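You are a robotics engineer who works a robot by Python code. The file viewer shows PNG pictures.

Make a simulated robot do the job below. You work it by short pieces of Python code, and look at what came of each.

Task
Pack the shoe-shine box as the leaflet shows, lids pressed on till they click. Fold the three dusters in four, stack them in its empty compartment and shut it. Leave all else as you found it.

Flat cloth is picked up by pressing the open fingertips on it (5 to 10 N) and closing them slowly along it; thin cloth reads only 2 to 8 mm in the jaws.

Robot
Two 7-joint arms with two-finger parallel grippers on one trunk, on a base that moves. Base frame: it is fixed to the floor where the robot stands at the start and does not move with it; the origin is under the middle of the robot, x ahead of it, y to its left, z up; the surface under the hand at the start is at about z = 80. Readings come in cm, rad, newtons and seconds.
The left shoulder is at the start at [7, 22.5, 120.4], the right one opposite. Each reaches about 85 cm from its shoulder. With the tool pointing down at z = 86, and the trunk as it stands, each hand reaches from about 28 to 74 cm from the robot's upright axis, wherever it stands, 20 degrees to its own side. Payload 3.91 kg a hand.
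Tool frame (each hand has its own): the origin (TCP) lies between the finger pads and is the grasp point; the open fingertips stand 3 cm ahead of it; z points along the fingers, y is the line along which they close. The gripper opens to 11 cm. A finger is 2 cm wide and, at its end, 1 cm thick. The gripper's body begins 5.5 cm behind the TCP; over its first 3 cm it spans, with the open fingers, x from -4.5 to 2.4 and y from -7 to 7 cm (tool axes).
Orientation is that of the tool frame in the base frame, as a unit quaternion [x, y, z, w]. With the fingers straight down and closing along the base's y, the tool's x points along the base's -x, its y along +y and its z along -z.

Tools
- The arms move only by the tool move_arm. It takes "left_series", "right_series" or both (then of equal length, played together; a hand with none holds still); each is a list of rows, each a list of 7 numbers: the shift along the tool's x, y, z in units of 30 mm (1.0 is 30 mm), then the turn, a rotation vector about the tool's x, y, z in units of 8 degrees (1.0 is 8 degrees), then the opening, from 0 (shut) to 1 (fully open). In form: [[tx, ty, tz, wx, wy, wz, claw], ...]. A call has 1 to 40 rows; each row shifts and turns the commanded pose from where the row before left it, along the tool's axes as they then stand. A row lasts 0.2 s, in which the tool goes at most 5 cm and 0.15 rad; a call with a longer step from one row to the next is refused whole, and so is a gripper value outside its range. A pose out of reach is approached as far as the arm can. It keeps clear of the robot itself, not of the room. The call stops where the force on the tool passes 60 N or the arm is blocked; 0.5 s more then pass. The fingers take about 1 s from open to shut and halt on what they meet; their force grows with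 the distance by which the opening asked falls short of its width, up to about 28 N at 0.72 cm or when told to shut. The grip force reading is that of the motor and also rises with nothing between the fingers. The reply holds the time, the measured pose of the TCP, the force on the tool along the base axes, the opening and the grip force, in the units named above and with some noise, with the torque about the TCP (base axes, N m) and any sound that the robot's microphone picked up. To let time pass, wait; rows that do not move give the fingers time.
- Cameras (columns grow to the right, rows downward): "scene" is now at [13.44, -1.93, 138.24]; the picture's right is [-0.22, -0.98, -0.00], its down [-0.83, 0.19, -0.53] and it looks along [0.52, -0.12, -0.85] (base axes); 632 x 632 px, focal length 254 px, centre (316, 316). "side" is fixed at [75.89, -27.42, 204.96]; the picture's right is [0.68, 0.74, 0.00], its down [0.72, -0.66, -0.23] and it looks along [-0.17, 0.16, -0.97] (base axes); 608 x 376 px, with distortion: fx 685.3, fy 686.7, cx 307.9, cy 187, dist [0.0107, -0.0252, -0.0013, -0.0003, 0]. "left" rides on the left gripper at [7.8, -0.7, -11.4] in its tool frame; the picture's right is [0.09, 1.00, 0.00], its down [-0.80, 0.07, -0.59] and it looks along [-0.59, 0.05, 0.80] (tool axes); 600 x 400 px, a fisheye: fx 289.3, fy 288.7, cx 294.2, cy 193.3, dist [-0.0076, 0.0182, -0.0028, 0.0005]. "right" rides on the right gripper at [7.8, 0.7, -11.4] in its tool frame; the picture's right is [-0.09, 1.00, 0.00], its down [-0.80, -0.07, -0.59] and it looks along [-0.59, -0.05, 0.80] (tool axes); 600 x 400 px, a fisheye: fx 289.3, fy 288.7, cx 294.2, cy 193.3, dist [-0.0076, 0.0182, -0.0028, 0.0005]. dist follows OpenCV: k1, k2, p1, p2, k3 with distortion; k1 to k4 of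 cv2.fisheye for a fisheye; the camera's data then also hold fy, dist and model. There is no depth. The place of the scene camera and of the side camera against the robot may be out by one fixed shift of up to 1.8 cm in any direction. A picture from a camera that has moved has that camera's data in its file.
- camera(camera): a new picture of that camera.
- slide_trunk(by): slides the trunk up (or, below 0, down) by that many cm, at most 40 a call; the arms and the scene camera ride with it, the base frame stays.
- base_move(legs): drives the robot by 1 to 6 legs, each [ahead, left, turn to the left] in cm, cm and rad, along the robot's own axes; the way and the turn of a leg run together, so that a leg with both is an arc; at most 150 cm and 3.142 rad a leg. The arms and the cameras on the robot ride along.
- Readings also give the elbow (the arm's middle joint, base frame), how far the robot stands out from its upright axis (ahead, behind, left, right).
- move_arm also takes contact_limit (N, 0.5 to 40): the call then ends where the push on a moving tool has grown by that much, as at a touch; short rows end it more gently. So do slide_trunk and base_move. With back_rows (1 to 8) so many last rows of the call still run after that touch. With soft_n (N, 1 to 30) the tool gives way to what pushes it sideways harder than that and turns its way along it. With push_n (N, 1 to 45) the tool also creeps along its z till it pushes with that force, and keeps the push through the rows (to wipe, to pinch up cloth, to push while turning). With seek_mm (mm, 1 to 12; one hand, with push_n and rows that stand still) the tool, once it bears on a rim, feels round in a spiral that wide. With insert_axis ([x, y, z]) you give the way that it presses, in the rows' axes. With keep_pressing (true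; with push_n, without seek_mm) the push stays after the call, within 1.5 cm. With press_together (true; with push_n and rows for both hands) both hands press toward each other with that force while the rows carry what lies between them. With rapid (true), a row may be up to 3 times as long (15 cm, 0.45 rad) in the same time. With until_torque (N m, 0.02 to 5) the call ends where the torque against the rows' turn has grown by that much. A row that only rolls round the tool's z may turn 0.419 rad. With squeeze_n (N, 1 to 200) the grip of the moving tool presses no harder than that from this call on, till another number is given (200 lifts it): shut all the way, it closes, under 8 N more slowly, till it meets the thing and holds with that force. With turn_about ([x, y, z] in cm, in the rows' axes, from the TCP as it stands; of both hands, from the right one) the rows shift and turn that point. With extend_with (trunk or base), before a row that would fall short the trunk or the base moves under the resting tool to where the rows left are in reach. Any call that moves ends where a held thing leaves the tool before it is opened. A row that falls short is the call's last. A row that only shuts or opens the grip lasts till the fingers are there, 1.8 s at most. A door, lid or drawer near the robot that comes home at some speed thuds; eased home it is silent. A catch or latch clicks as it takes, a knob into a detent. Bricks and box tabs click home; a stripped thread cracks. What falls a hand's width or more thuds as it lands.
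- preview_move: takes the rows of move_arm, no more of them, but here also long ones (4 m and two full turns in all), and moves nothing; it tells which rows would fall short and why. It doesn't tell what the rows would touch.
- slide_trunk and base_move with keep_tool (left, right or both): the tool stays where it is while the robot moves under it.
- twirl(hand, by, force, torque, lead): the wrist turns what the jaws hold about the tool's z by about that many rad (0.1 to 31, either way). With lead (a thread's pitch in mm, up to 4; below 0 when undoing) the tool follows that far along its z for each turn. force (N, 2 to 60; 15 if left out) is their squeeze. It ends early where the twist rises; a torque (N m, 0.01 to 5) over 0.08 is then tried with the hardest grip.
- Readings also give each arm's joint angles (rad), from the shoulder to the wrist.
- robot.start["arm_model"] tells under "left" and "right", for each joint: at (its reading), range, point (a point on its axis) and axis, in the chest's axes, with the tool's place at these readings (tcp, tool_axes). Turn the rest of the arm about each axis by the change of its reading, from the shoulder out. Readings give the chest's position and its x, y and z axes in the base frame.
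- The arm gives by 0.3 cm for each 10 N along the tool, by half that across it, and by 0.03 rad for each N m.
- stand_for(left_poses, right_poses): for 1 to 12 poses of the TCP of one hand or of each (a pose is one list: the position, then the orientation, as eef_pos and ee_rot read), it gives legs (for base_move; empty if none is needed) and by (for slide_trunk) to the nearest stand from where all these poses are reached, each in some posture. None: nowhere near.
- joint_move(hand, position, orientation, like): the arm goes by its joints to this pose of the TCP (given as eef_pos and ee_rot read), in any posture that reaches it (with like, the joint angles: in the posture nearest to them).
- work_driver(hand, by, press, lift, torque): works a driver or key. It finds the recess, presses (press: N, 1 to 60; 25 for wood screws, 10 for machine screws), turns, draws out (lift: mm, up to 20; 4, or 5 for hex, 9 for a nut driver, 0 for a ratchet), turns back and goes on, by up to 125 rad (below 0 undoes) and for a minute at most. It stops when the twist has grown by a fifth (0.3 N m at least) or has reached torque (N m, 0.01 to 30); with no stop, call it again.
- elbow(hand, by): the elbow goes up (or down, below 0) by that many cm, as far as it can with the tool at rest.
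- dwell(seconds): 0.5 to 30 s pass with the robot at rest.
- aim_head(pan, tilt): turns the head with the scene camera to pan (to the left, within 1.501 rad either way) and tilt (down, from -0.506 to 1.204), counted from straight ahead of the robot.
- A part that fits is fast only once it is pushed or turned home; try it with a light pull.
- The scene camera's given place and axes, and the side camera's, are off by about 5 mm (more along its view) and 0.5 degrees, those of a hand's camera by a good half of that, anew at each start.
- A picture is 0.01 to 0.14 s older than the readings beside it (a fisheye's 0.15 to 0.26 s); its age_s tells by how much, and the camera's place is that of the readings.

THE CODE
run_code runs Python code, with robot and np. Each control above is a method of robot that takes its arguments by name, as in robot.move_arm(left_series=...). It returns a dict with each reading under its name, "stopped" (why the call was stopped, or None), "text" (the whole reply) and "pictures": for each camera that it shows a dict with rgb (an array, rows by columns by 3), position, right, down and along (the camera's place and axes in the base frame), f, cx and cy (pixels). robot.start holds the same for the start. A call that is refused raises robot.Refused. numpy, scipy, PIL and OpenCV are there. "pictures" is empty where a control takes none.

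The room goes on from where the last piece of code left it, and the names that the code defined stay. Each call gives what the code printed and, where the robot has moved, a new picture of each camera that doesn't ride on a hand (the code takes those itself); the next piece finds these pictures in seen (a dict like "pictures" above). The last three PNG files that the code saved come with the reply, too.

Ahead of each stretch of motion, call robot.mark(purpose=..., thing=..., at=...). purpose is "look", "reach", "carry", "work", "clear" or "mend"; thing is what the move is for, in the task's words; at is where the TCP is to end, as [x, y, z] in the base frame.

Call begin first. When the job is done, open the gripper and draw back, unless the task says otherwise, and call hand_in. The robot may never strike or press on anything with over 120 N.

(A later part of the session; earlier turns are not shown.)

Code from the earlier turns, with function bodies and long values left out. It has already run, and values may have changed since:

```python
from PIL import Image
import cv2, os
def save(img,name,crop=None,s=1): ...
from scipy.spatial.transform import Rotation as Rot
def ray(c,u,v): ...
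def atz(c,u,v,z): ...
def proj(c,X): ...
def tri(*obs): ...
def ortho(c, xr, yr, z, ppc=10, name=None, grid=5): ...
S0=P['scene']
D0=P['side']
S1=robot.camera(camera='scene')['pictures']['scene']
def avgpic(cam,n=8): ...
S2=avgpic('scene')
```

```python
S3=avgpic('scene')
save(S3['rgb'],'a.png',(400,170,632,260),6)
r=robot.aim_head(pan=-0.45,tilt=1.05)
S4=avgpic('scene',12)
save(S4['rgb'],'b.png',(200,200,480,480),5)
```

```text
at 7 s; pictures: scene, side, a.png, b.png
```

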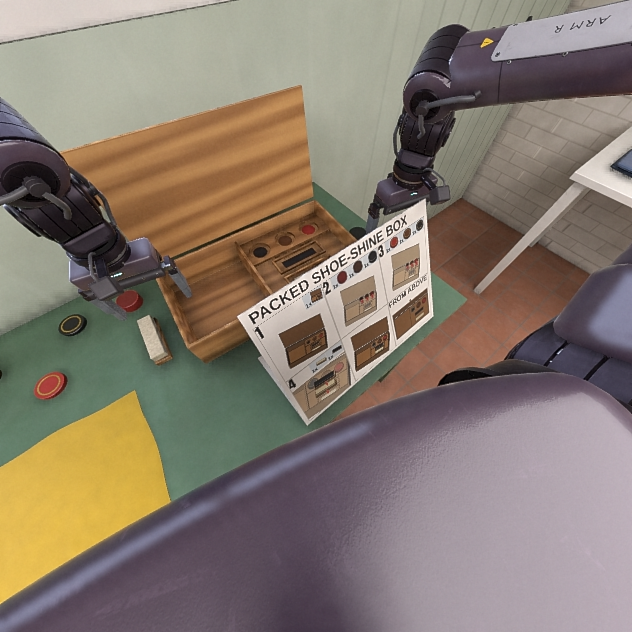

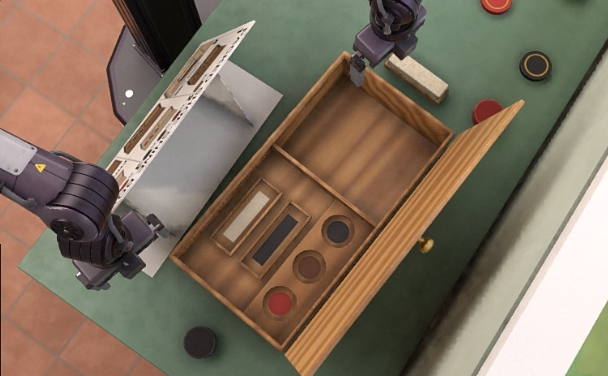

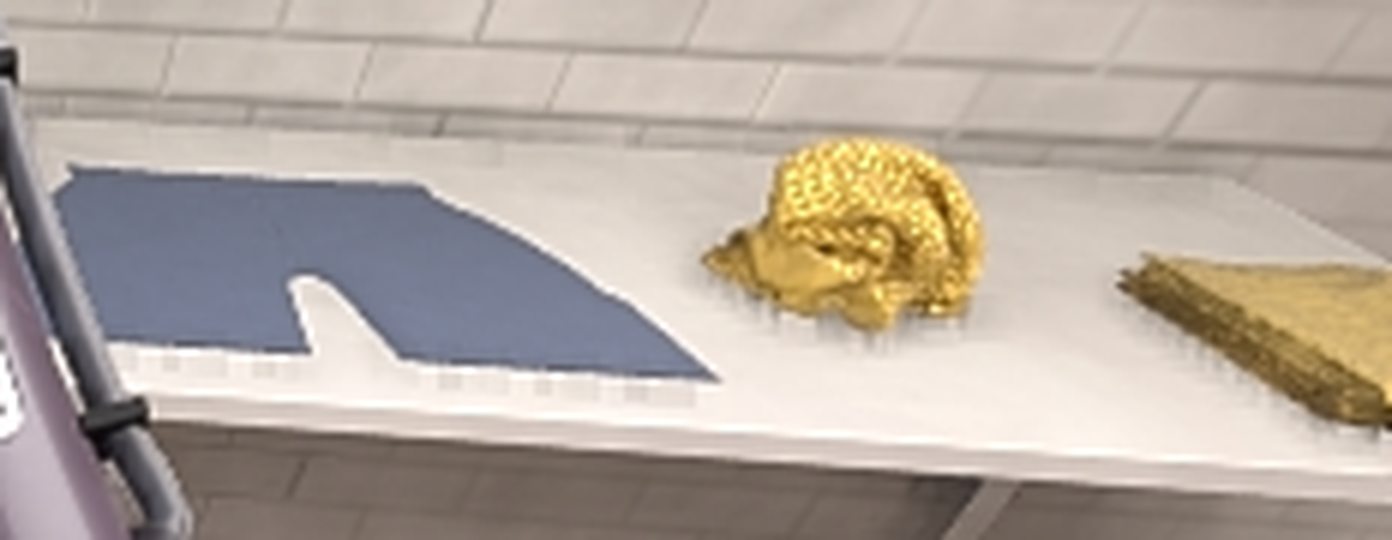

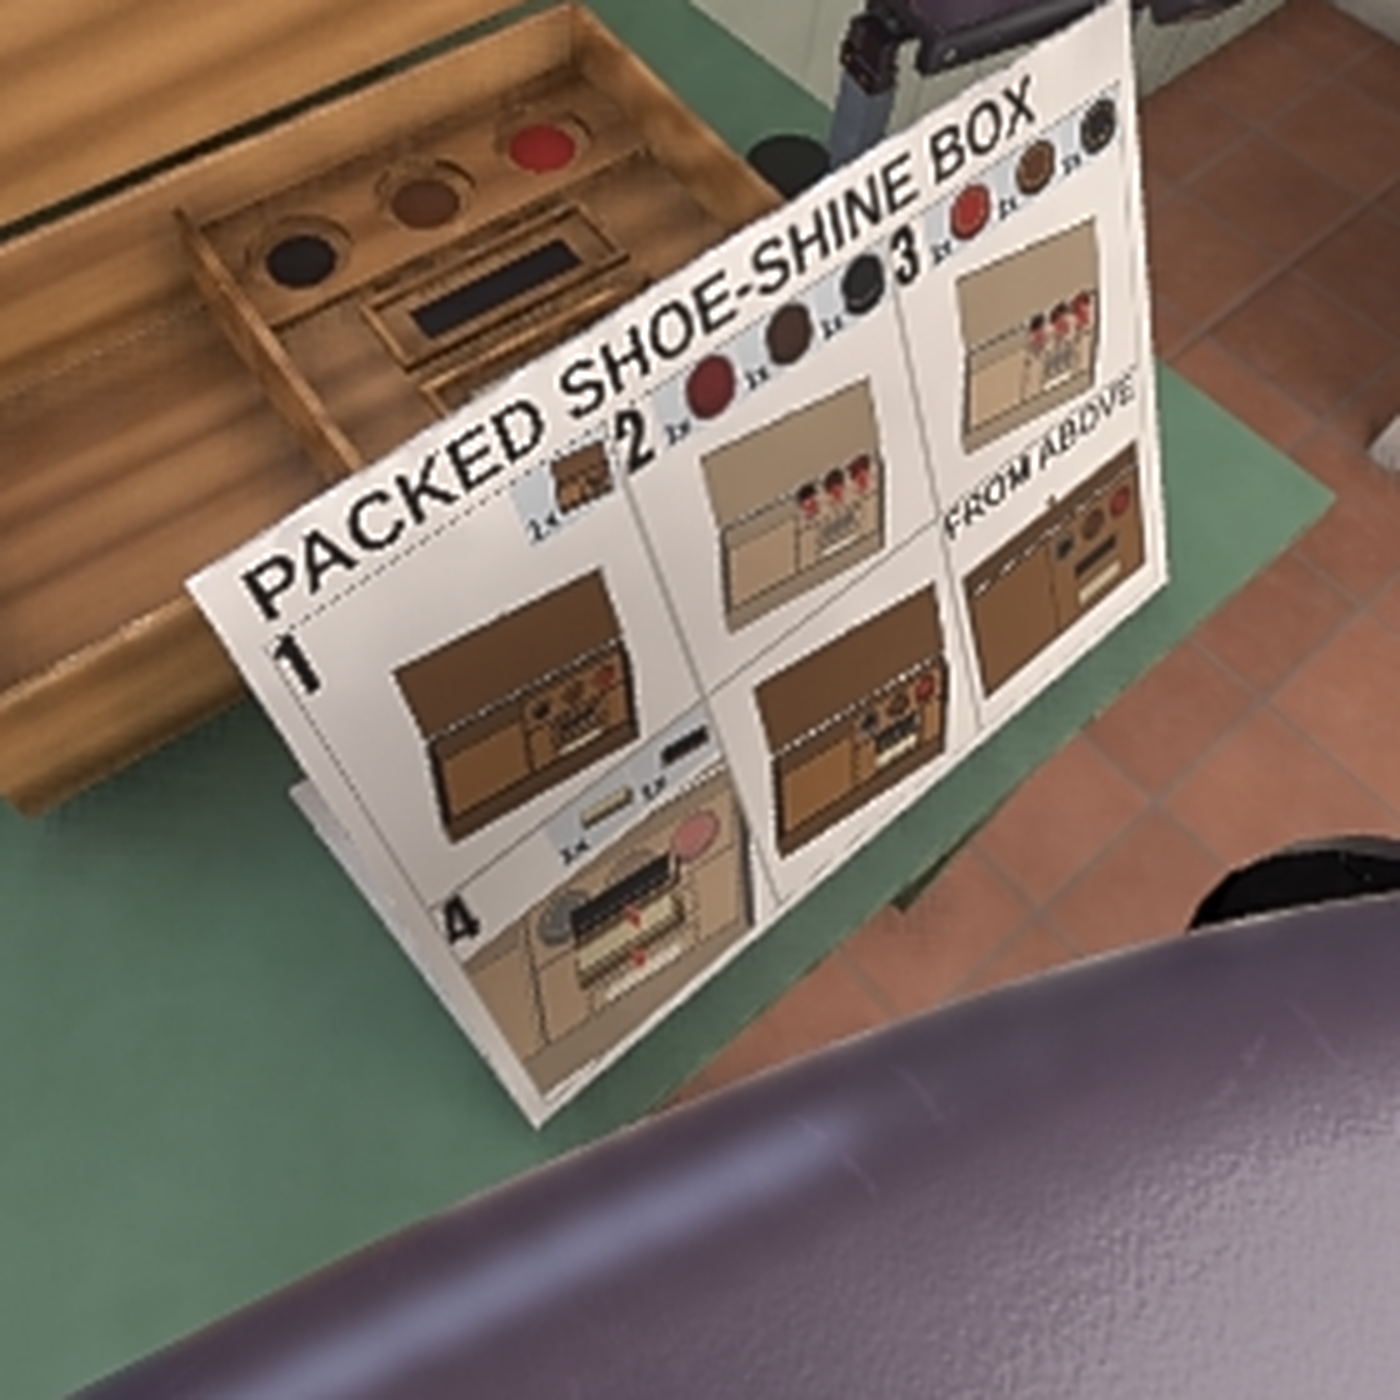

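```python
D0=avgpic('side',10); L0=avgpic('left',8); R0=avgpic('right',4)
def view(c,name,crop=None,s=3,grid=20,pts=None,gamma=1.0):
    img=c['rgb']
    if gamma!=1: img=(255*(img/255.)**gamma).astype(np.uint8)
    H,W=img.shape[:2]
    if crop is None: crop=(0,0,W,H)
    x0,y0,x1,y1=crop
    # output pixel (i,j) centre <-> source coordinate x0+i/s (pixel centres at integers)
    M=np.array([[1/s,0,x0],[0,1/s,y0]])
    o=cv2.warpAffine(np.ascontiguousarray(img),M,(int((x1-x0)*s),int((y1-y0)*s)),flags=cv2.INTER_CUBIC|cv2.WARP_INVERSE_MAP)
    if grid:
        for x in range(int(np.ceil(x0/grid)*grid),x1,grid):
            i=int((x-x0)*s); cv2.line(o,(i,0),(i,8),(0,255,255),1); cv2.putText(o,str(x),(i+2,20),0,0.4,(0,255,255),1)
            for y in range(int(np.ceil(y0/grid)*grid),y1,grid):
                j=int((y-y0)*s); cv2.circle(o,(i,j),1,(0,255,255),-1)
        for y in range(int(np.ceil(y0/grid)*grid),y1,grid):
            j=int((y-y0)*s); cv2.putText(o,str(y),(2,j-2),0,0.4,(0,255,255),1)
    if pts is not None:
        for p in proj(c,np.asarray(pts,float).reshape(-1,3)):
            if np.all(np.isfinite(p)) and abs(p).max()<5000:
                cv2.circle(o,(int(round((p[0]-x0)*s)),int(round((p[1]-y0)*s))),2,(255,0,255),-1)
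    Image.fromarray(o).save(name)
view(D0,'a.png',(100,0,580,376),3)
view(S0,'b.png',(150,90,520,450),4)
view(L0,'c.png',(0,0,600,300),3)
```

```text
at 7 s; pictures: a.png, b.png, c.png
```

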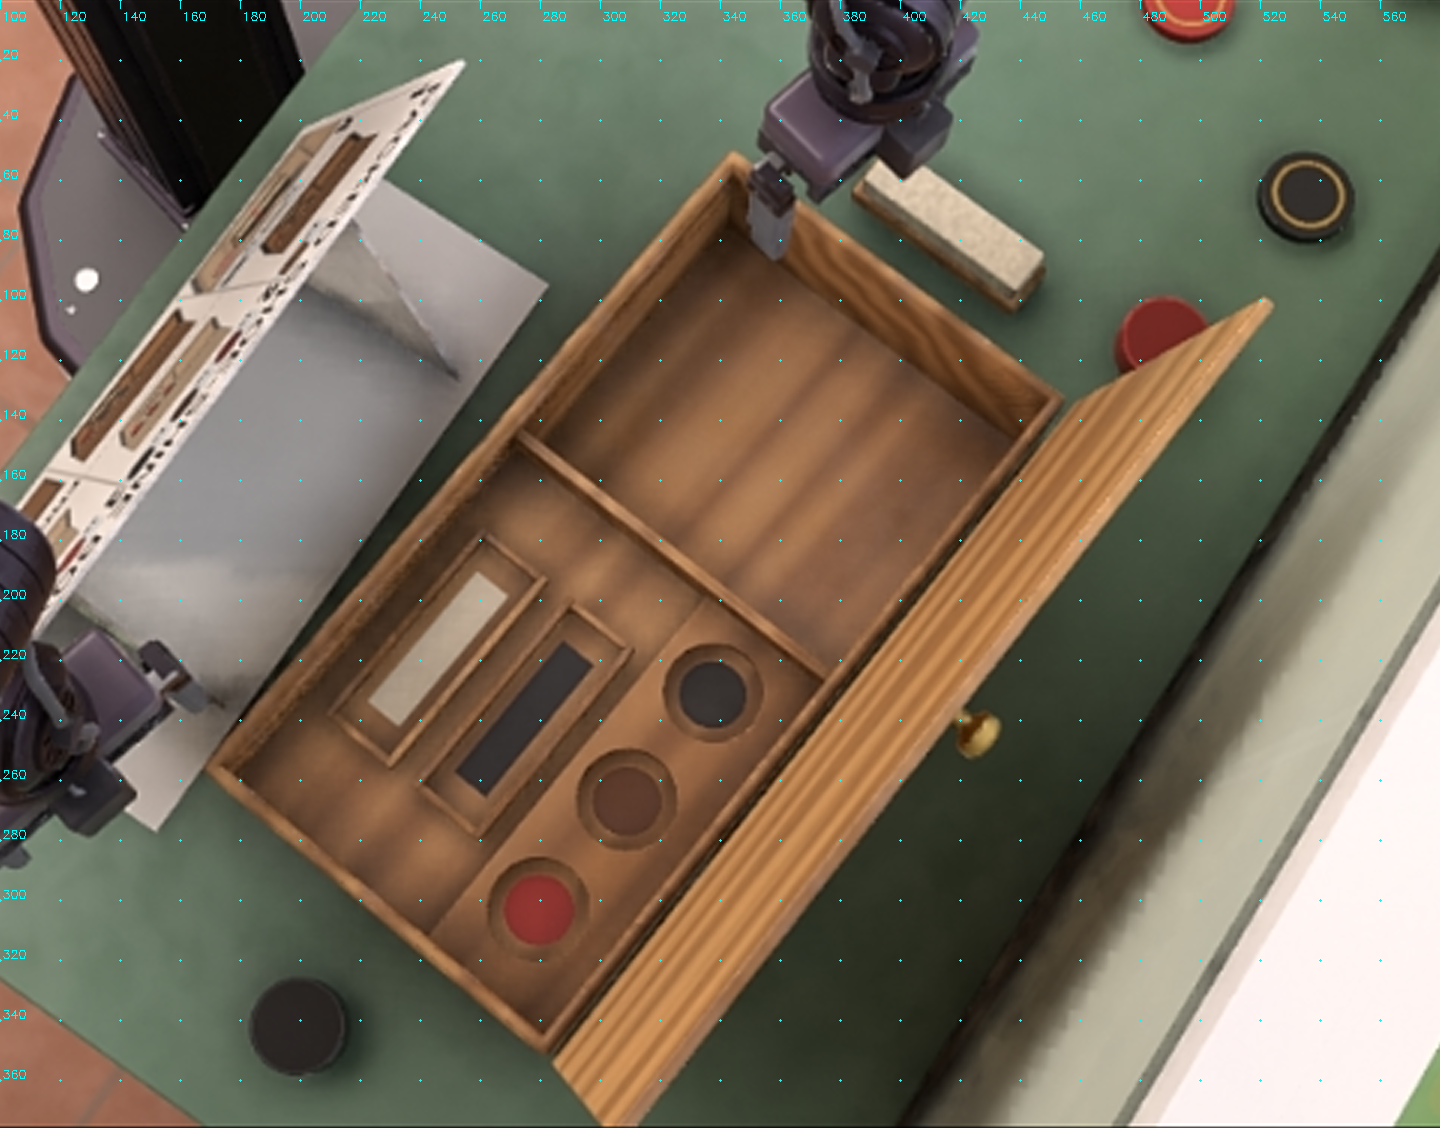

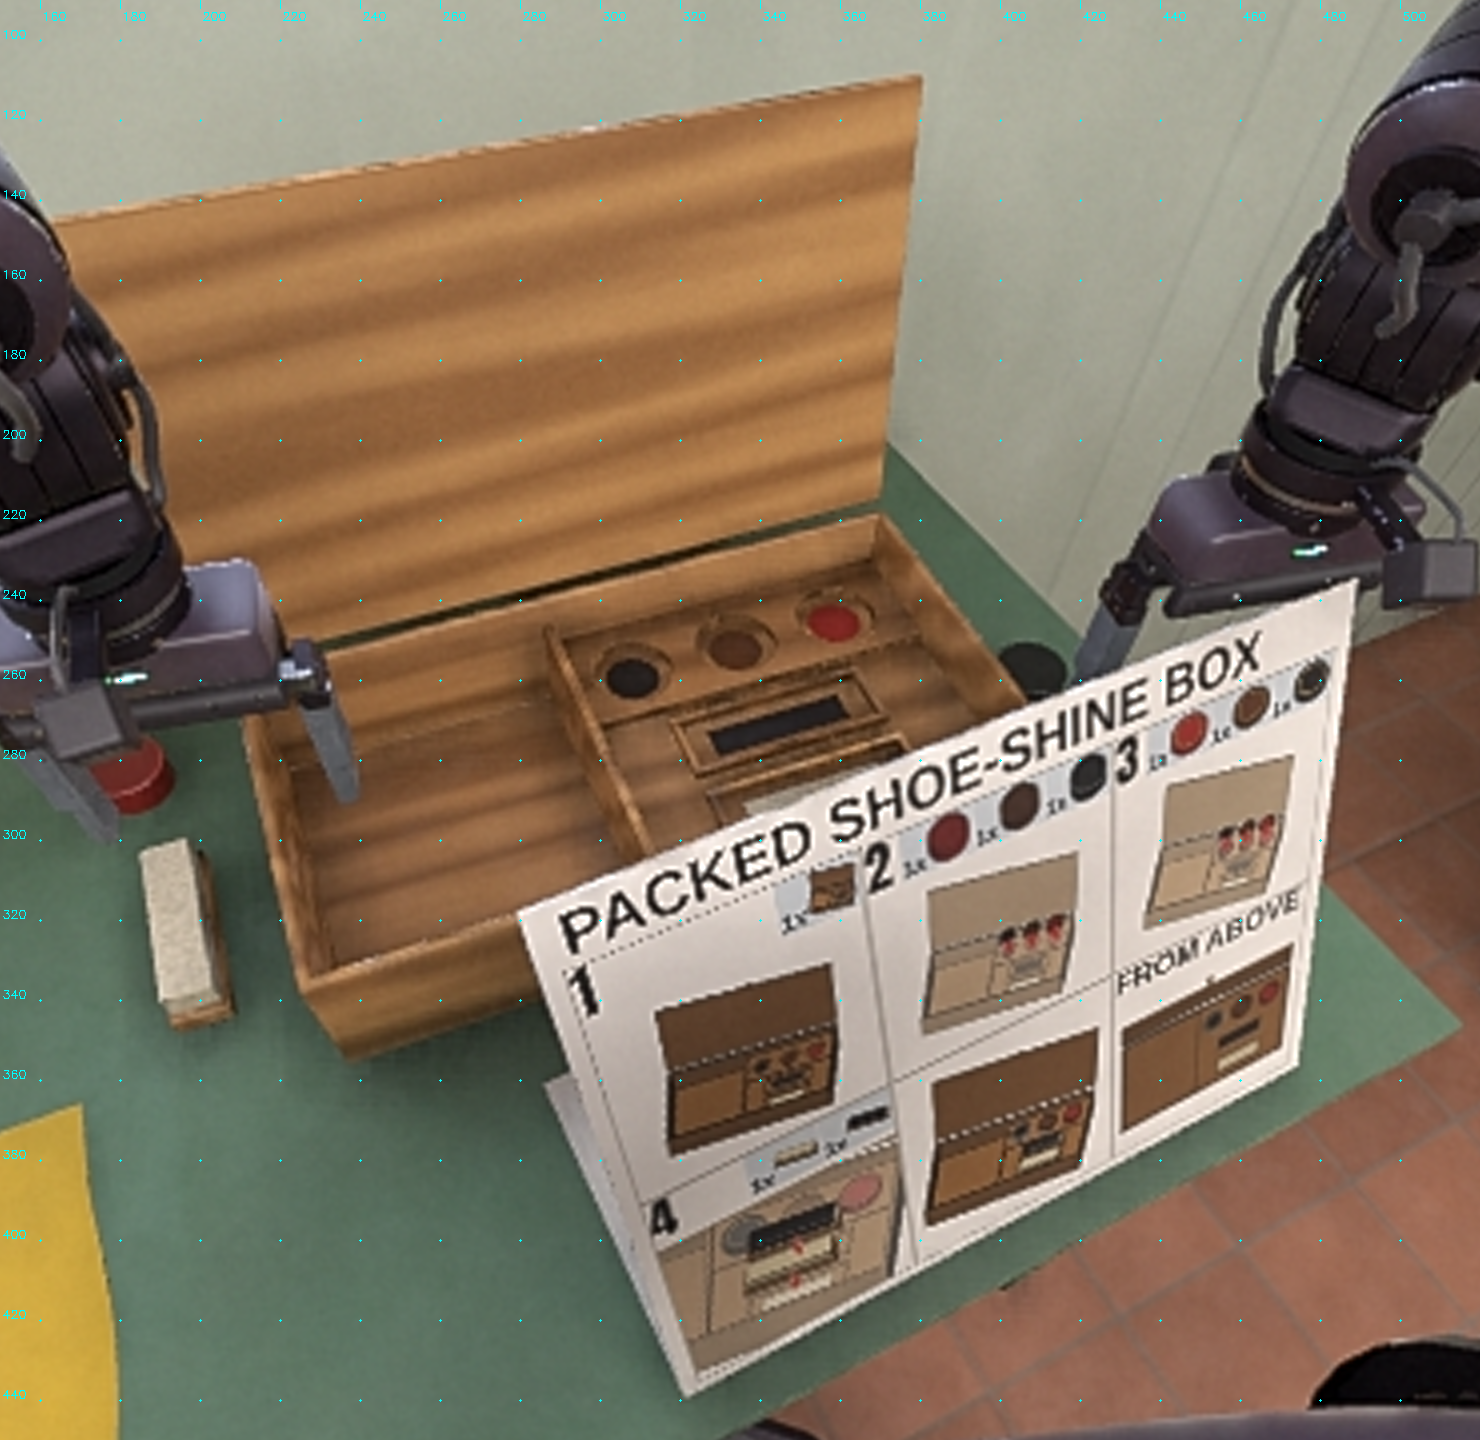

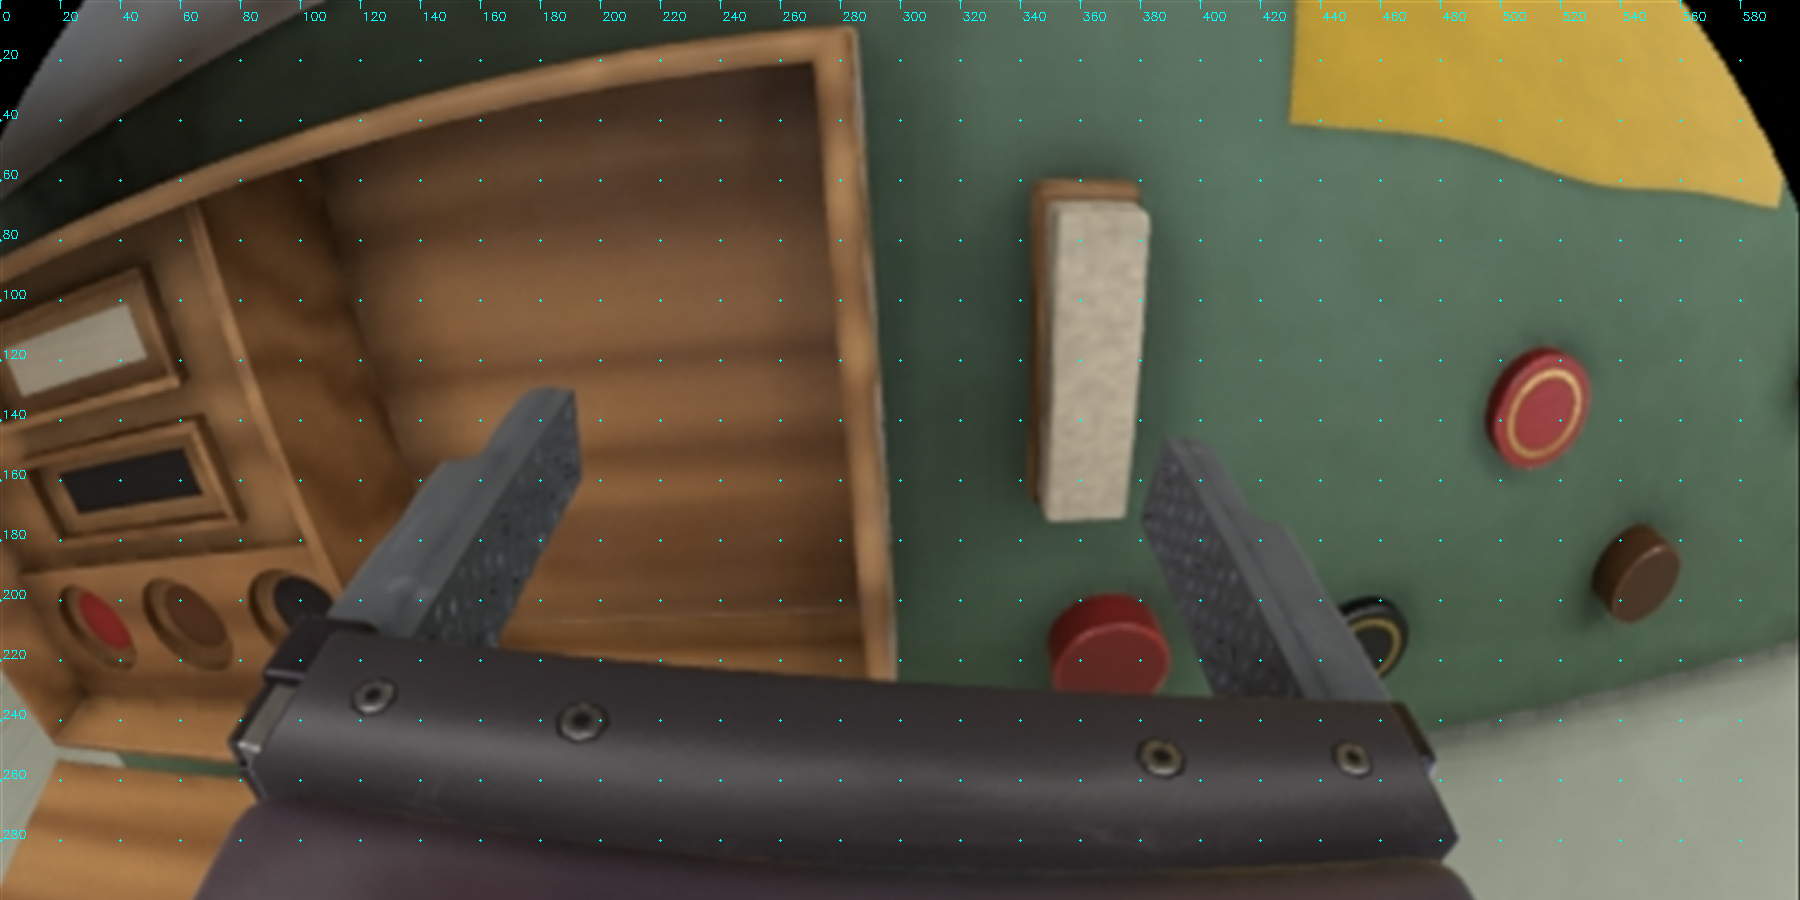

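```python
from scipy.optimize import least_squares
def adj(c,p):
    c2=dict(c); Rm=Rot.from_rotvec(p[3:6]).as_matrix()
    c2['position']=c['position']+p[:3]
    for k in ['right','down','along']: c2[k]=Rm@c[k]
    return c2
obs={
'boxFL':{'D':(345,50.3),'S':(225.7,337.5),'L':(284.7,9.3)},
'boxBR':{'D':(282.3,352),'S':(370,218.5),'L':(17.7,248)},
'black':{'D':(337.3,231.3),'S':(308,259.5)},
'brown':{'D':(309,267),'S':(333.5,252.5),'L':(66,205.7)},
'red':{'D':(279.7,303),'S':(358.2,245.5),'L':(35,206.7)},
'dFL':{'D':(288.3,213.7),'S':(329.2,279),'L':(62.3,149.7)},
'dBL':{'D':(297.7,220.3),'S':(326.7,273.2),'L':(68,165)},
'dBR':{'D':(261,265.7),'S':(359.5,264),'L':(28,172)},
'dFR':{'D':(251.7,258),'S':(362.5,269),'L':(21,160.7)},
'lFL':{'D':(259.7,190.3),'L':(42,100.7)},
'lBL':{'D':(269,198),'L':(49.3,119.3)},
'lBR':{'D':(233,242),'L':(8.3,132.3)},
'leafTL':{'D':(254.3,20.3),'S':(279.2,318.2)},
'leafBaseBL':{'D':(282.7,95.3),'S':(286,361)},
'leafBL':{'D':(201,43.7),'S':(322.2,439)},
'tabFR':{'D':(19.5,266.5),'S':(515.2,346)},
'dustBR':{'S':(170.2,366),'L':(430.3,41.3)},
'dustBL':{'S':(26,416),'L':(592.7,69)},
'redlid':{'S':(102.3,345.2),'L':(514.7,138)},
'blacklid':{'S':(131,294.7),'D':(535.7,64.3)},
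}
cams={'D':D0,'S':S0,'L':L0}
names=list(obs)
X0=np.array([tri(*[(cams[k],*uv) for k,uv in obs[n].items()])[0] for n in names])
def resid(p):
    cs={k:adj(cams[k],p[6*i:6*i+6]) for i,k in enumerate('DSL')}
    X=p[18:].reshape(-1,3); r=[]
    for n,x in zip(names,X):
        for k,uv in obs[n].items(): r+=list((proj(cs[k],x)-uv)/0.6)
    r+=list(p[0:3]/1.1)+list(p[3:6]/0.007)+list(p[6:9]/1.1)+list(p[9:12]/0.007)+list(p[12:15]/0.25)+list(p[15:18]/0.004)
    zs=[X[names.index(n),2] for n in ['tabFR','dustBR','dustBL','leafBaseBL']]
    zs=np.array(zs)-[0,0.15,0.15,0.2]
    r+=list((zs-zs.mean())/0.15)
    return np.array(r)
sol=least_squares(resid,np.r_[np.zeros(18),X0.ravel()],loss='soft_l1')
print(sol.x[:18].reshape(3,6).round(4),np.sqrt(np.mean(sol.fun**2)))
XP={n:x for n,x in zip(names,sol.x[18:].reshape(-1,3))}
for n in names: print(n,XP[n].round(2))
Dc=adj(D0,sol.x[:6]); Sc=adj(S0,sol.x[6:12]); Lc=adj(L0,sol.x[12:18])
pD=sol.x[:6].copy(); pS=sol.x[6:12].copy()
```

```text
[[ 2.376e-01 -5.467e-01 -5.424e-01 -8.900e-03 -1.700e-03 -1.600e-03]
 [-3.500e-01 -9.100e-02  2.317e-01 -2.000e-04 -3.400e-03  4.600e-03]
 [ 5.200e-03  3.020e-02  1.340e-02 -7.000e-04  1.200e-03 -6.000e-04]] 0.641722621525537
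boxFL [41.9  11.72 89.69]
boxBR [ 73.29 -32.02  89.67]
black [ 64.62 -11.18  85.67]
brown [ 65.83 -19.05  85.45]
red [ 66.91 -26.96  85.55]
dFL [ 56.42 -15.38  85.48]
dBL [ 58.49 -15.01  85.72]
dBR [ 60.12 -24.98  85.37]
dFR [ 58.05 -25.26  85.55]
lFL [ 49.74 -16.39  85.65]
lBL [ 52.11 -15.99  85.65]
lBR [ 53.62 -25.88  85.54]
leafTL [ 33.67  -0.92 106.32]
leafBaseBL [ 3.777e+01 -2.000e-02  8.012e+01]
leafBL [19.09 -4.65 80.39]
tabFR [ 29.45 -57.35  79.84]
dustBR [42.74 27.5  80.  ]
dustBL [37.54 57.36 80.04]
redlid [51.97 44.56 80.52]
blacklid [66.47 39.52 81.26]
at 7 s; pictures: none, as the robot has not moved
```

```python
def adjS(c):
    # the scene camera's correction, as found at the start pose
    c2=adj(c,np.r_[pS[:3],0,0,0])
    B0=np.array([S0['right'],S0['down'],S0['along']]).T
    B=np.array([c['right'],c['down'],c['along']]).T
    Rm=Rot.from_rotvec(B@B0.T@pS[3:]).as_matrix()
    for k in ['right','down','along']: c2[k]=Rm@c[k]
    return c2
a=np.radians(8.4); U=np.array([np.cos(a),np.sin(a),0]); V=np.array([-np.sin(a),np.cos(a),0]); Z=np.array([0,0,1.])
def uv(p): return np.array([p@U,p@V,p[2]]).round(2)
def xyz(u,v,z): return u*U+v*V+z*Z
for n in names: print(n,uv(XP[n]))
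def onplane(c,u,v,n,d):
    r=ray(c,u,v); p=c['position']; return p+r*(d-p@n)/(r@n)
vR=XP['boxBR']@V; vL=XP['boxFL']@V
print('lid TR',uv(onplane(Sc,380.2,109,V,vR)),'lid BR',uv(onplane(Sc,370,214.3,V,vR)))
print('lid TL',uv(onplane(Dc,521.7,99,V,vL)),uv(onplane(Dc,524.3,102,V,vL)),'lid BL',uv(onplane(Dc,457,135,V,vL)))
print('leaf TR',atz(Sc,489.2,234.7,106.3),tri((Sc,489.2,234.7),(R0,138,277)))
print('box corners',[uv(atz(Dc,*q,89.68)) for q in [(345,50.3),(454.7,132.7),(168.3,256),(282.3,352)]])
print('inner',[uv(atz(Dc,*q,89.68)) for q in [(346,56.5),(449,133.5),(173,255),(281,346)]])
print('divider',tri((Dc,273.3,144.5),(Lc,64.5,68)),tri((Dc,375.5,224.5),(Sc,287,246.7)))
print('knob',uv(onplane(Dc,427,245,V,(vL+vR)/2)))
view(Dc,'a.png',(170,170,400,376),6,10)
view(Sc,'b.png',(280,210,430,300),9,10)
view(Lc,'c.png',(0,80,150,260),7,10)
```

```text
boxFL [43.17  5.47 89.69]
boxBR [ 67.83 -42.39  89.67]
black [ 62.3  -20.51  85.67]
brown [ 62.34 -28.46  85.45]
red [ 62.26 -36.44  85.55]
dFL [ 53.57 -23.45  85.48]
dBL [ 55.67 -23.39  85.72]
dBR [ 55.82 -33.5   85.37]
dFR [ 53.74 -33.47  85.55]
lFL [ 46.82 -23.48  85.65]
lBL [ 49.22 -23.43  85.65]
lBR [ 49.26 -33.44  85.54]
leafTL [ 33.17  -5.83 106.32]
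leafBaseBL [37.36 -5.54 80.12]
leafBL [18.21 -7.39 80.39]
tabFR [ 20.75 -61.04  79.84]
dustBR [46.3  20.97 80.  ]
dustBL [45.52 51.26 80.04]
redlid [57.92 36.49 80.52]
blacklid [71.53 29.39 81.26]
lid TR [ 72.82 -42.39 114.9 ] lid BR [ 68.4  -42.39  90.67]
lid TL [ 72.86   5.47 114.68] [ 73.4    5.47 114.4 ] lid BL [68.32  5.47 89.2 ]
leaf TR [ 43.37631607 -41.98165617 106.3       ] (array([ 42.36, -40.8 , 107.8 ]), array([0.44, 0.44]))
box corners [array([43.24,  5.54, 89.68]), array([67.77,  5.38, 89.68]), array([ 43.07, -42.26,  89.68]), array([ 67.94, -42.34,  89.68])]
inner [array([44.12,  4.71, 89.68]), array([67.08,  4.64, 89.68]), array([ 43.58, -41.64,  89.68]), array([ 67.17, -41.73,  89.68])]
divider (array([45.86, -9.25, 88.08]), array([0.01, 0.01])) (array([68.46, -5.9 , 88.09]), array([0.02, 0.02]))
knob [ 74.9  -18.46 112.16]
at 7 s; pictures: a.png, b.png, c.png
```

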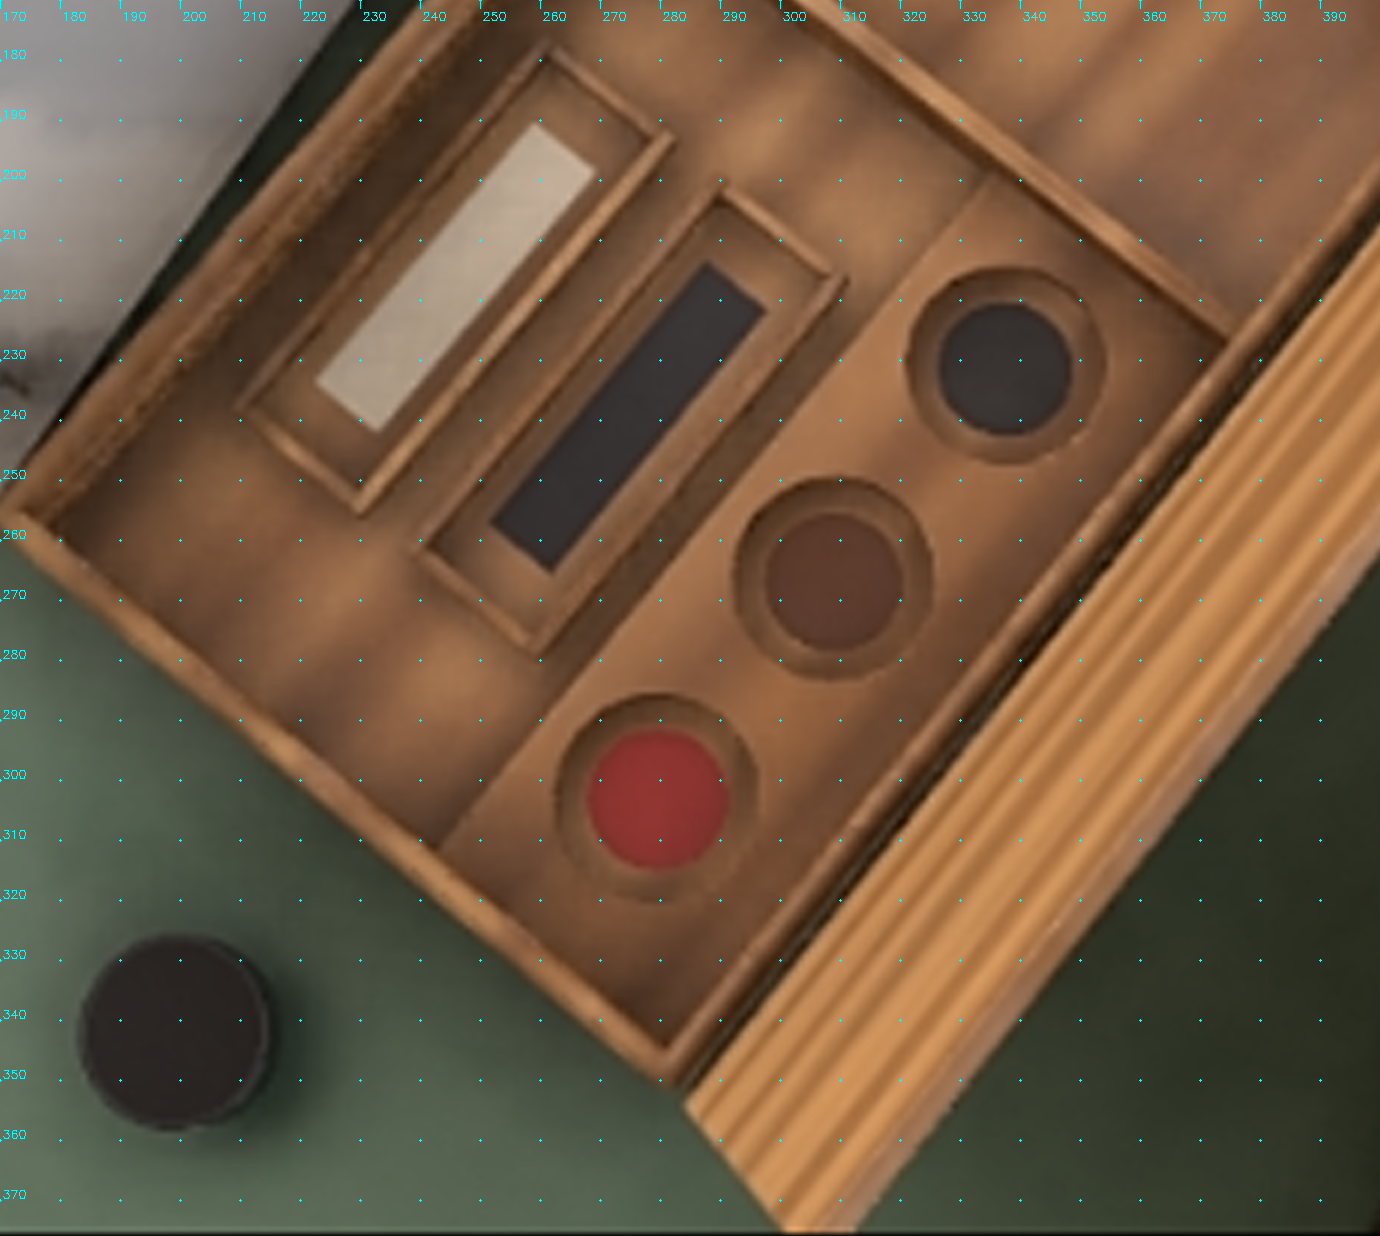

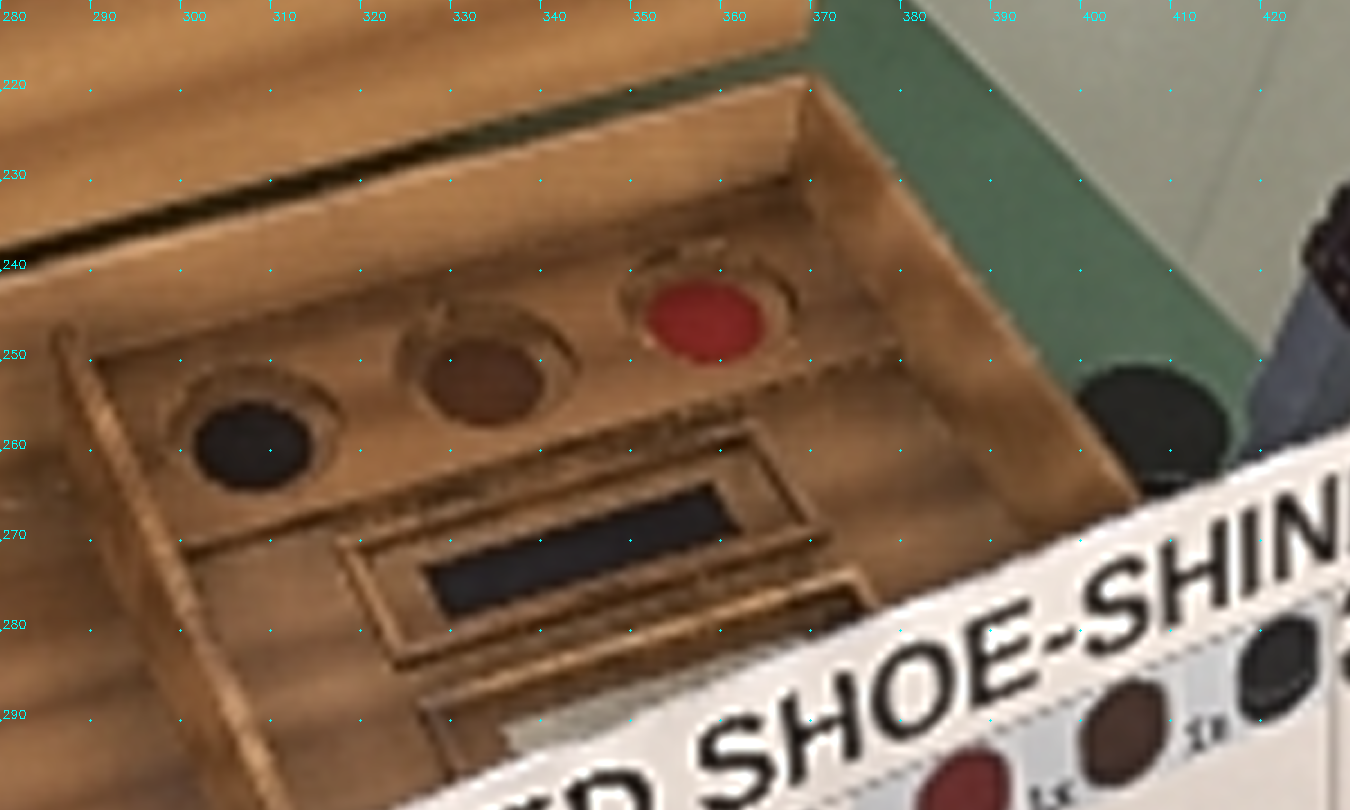

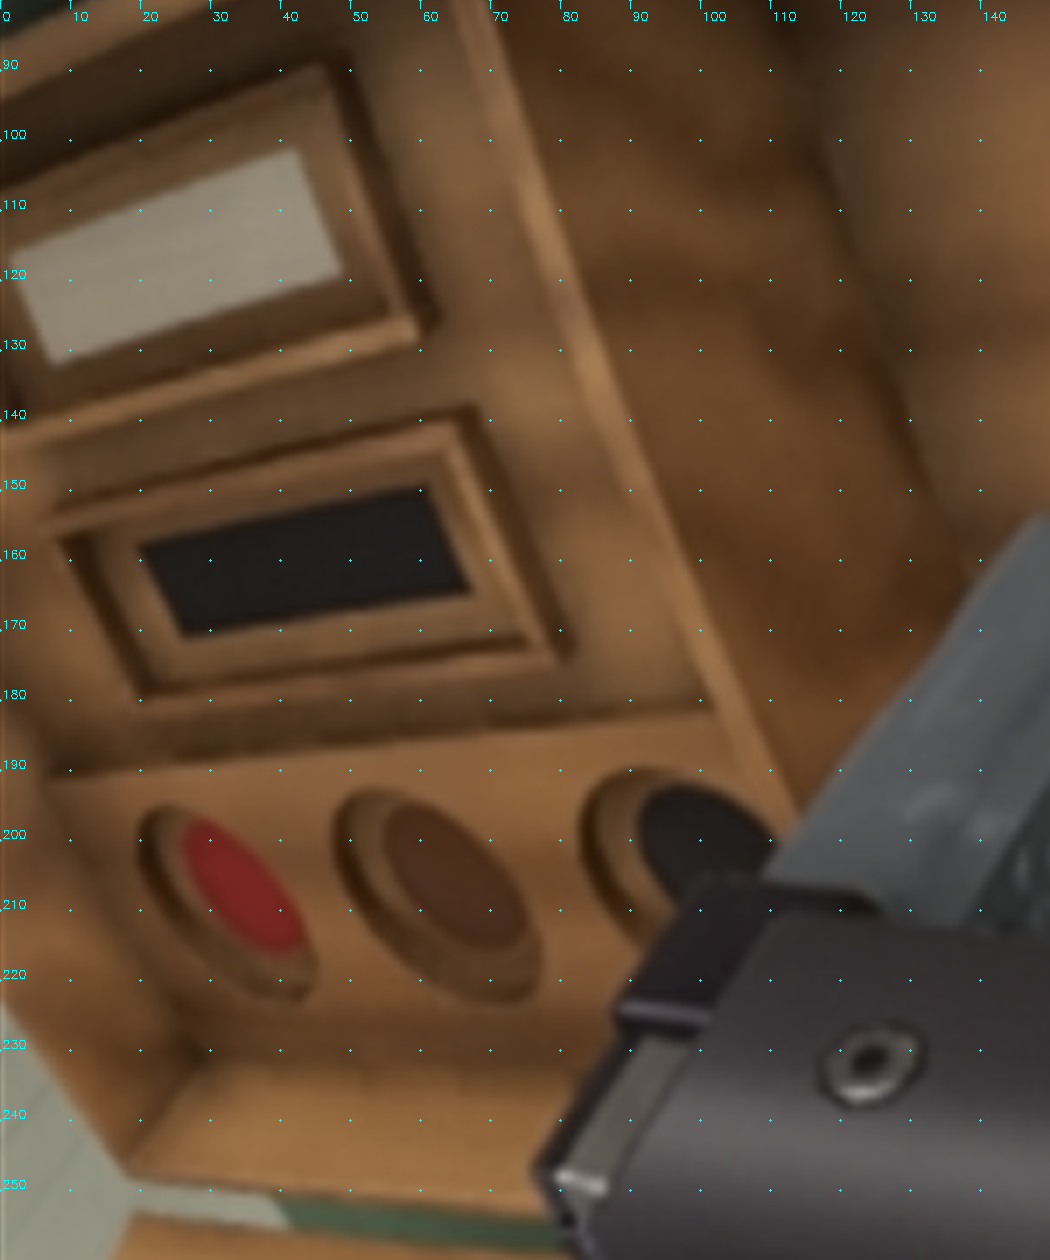

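```python
from scipy.ndimage import map_coordinates, gaussian_filter
def circ(C,r,n=72,a0=0,a1=360):
    t=np.radians(np.linspace(a0,a1,n,endpoint=False))
    return np.asarray(C,float)+r*np.stack([np.cos(t),np.sin(t),0*t],-1)
def samp(img,q):
    return np.stack([map_coordinates(img[...,k].astype(float),[q[...,1],q[...,0]],order=1,mode='nearest') for k in range(3)],-1)
def edgepts(c,pts,w=3.0,ridge=False,closed=True,mask=None):
    q=proj(c,pts)
    t=np.gradient(q,axis=0)
    t/=np.linalg.norm(t,axis=1)[:,None]; n=np.stack([t[:,1],-t[:,0]],-1)
    s=np.arange(-w,w+.01,0.1)
    img=gaussian_filter(c['rgb'].astype(float),(0.6,0.6,0))
    pr=lambda d: samp(img,q[:,None]+n[:,None]*(s+d)[None,:,None])
    if ridge: g=(pr(0)-(pr(2)+pr(-2))/2)@np.array([.4,.6,0])
    else: g=np.linalg.norm(pr(.5)-pr(-.5),axis=-1)
    k=g.argmax(1); ok=(k>0)&(k<len(s)-1)&(g.max(1)>2.5)
    e=q+n*s[k][:,None]
    H,W=img.shape[:2]
    ok&=(e[:,0]>2)&(e[:,0]<W-3)&(e[:,1]>2)&(e[:,1]<H-3)
    return e,n,ok
def fitc(views,C,r,free='xyr',w=3,ridge=False,it=3):
    # views: list of (cam,a0,a1)
    p=np.r_[C,r].astype(float); idx=['xyzr'.index(k) for k in free]
    for i in range(it):
        E=[edgepts(c,circ(p[:3],p[3],72,a0,a1),w if i==0 else max(w/2,1.5),ridge) for c,a0,a1 in views]
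        def f(x):
            q=p.copy(); q[idx]=x
            return np.concatenate([(((proj(c,circ(q[:3],q[3],72,a0,a1))-e)*n).sum(1))[ok] for (c,a0,a1),(e,n,ok) in zip(views,E)])
        s=least_squares(f,p[idx],loss='cauchy',f_scale=0.4); p[idx]=s.x
    return p.round(3),round(float(np.median(abs(s.fun))),2),len(s.fun)
for n in ['black','brown','red']:
    print(n,'spot',fitc([(Dc,0,360),(Sc,0,360)],XP[n],2.0,'xyzr',2))
    print(n,'well',fitc([(Dc,0,360),(Sc,-70,70)],XP[n]+[0,0,1],2.95,'xyzr',1.5))
print('black tin',tri((Dc,198.5,342.3),(Sc,407.8,257)))
print(fitc([(Dc,0,360),(Sc,-90,60)],tri((Dc,198.5,342.3),(Sc,407.8,257))[0],2.8,'xyzr',2))
print('black lid',fitc([(Dc,0,360),(Sc,0,360)],XP['blacklid'],2.1,'xyzr',2,True))
print('red lid',fitc([(Lc,0,360),(Sc,0,360)],XP['redlid'],2.1,'xyzr',2,True))
print('red tin',tri((Dc,488.5,112.5),(Lc,370.5,223)))
print('brown tin',tri((Sc,50,324.5),(Lc,547.5,194)))
S1c=adjS(S1); S2c=adjS(S2)
print('brown tin',tri((S1c,300,271.5),(Lc,547.5,194)))
view(Lc,'a.png',(330,100,600,250),6,10)
view(Sc,'b.png',(0,260,230,380),7,10)
```

```text
black spot (array([ 64.659, -11.19 ,  85.606,   1.964]), 0.15, 144)
black well (array([ 64.611, -11.237,  86.342,   2.908]), 0.19, 144)
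brown spot (array([ 65.821, -19.084,  85.578,   1.984]), 0.19, 144)
brown well (array([ 65.797, -19.086,  86.494,   2.931]), 0.29, 136)
red spot (array([ 66.973, -26.969,  85.573,   1.969]), 0.21, 136)
red well (array([ 66.997, -26.989,  86.527,   2.953]), 0.21, 121)
black tin (array([ 62.18, -41.72,  82.42]), array([0.1, 0.1]))
(array([ 62.16 , -41.686,  82.46 ,   2.775]), 0.2, 142)
black lid (array([66.525, 39.567, 81.318,  2.13 ]), 0.29, 144)
red lid (array([52.009, 44.726, 80.477,  2.174]), 0.3, 140)
red tin (array([67.16, 25.23, 82.44]), array([0.15, 0.15]))
brown tin (array([59.96, 57.62, 81.96]), array([0.18, 0.18]))
brown tin (array([61.53, 61.08, 80.02]), array([0.53, 0.53]))
at 7 s; pictures: a.png, b.png
```

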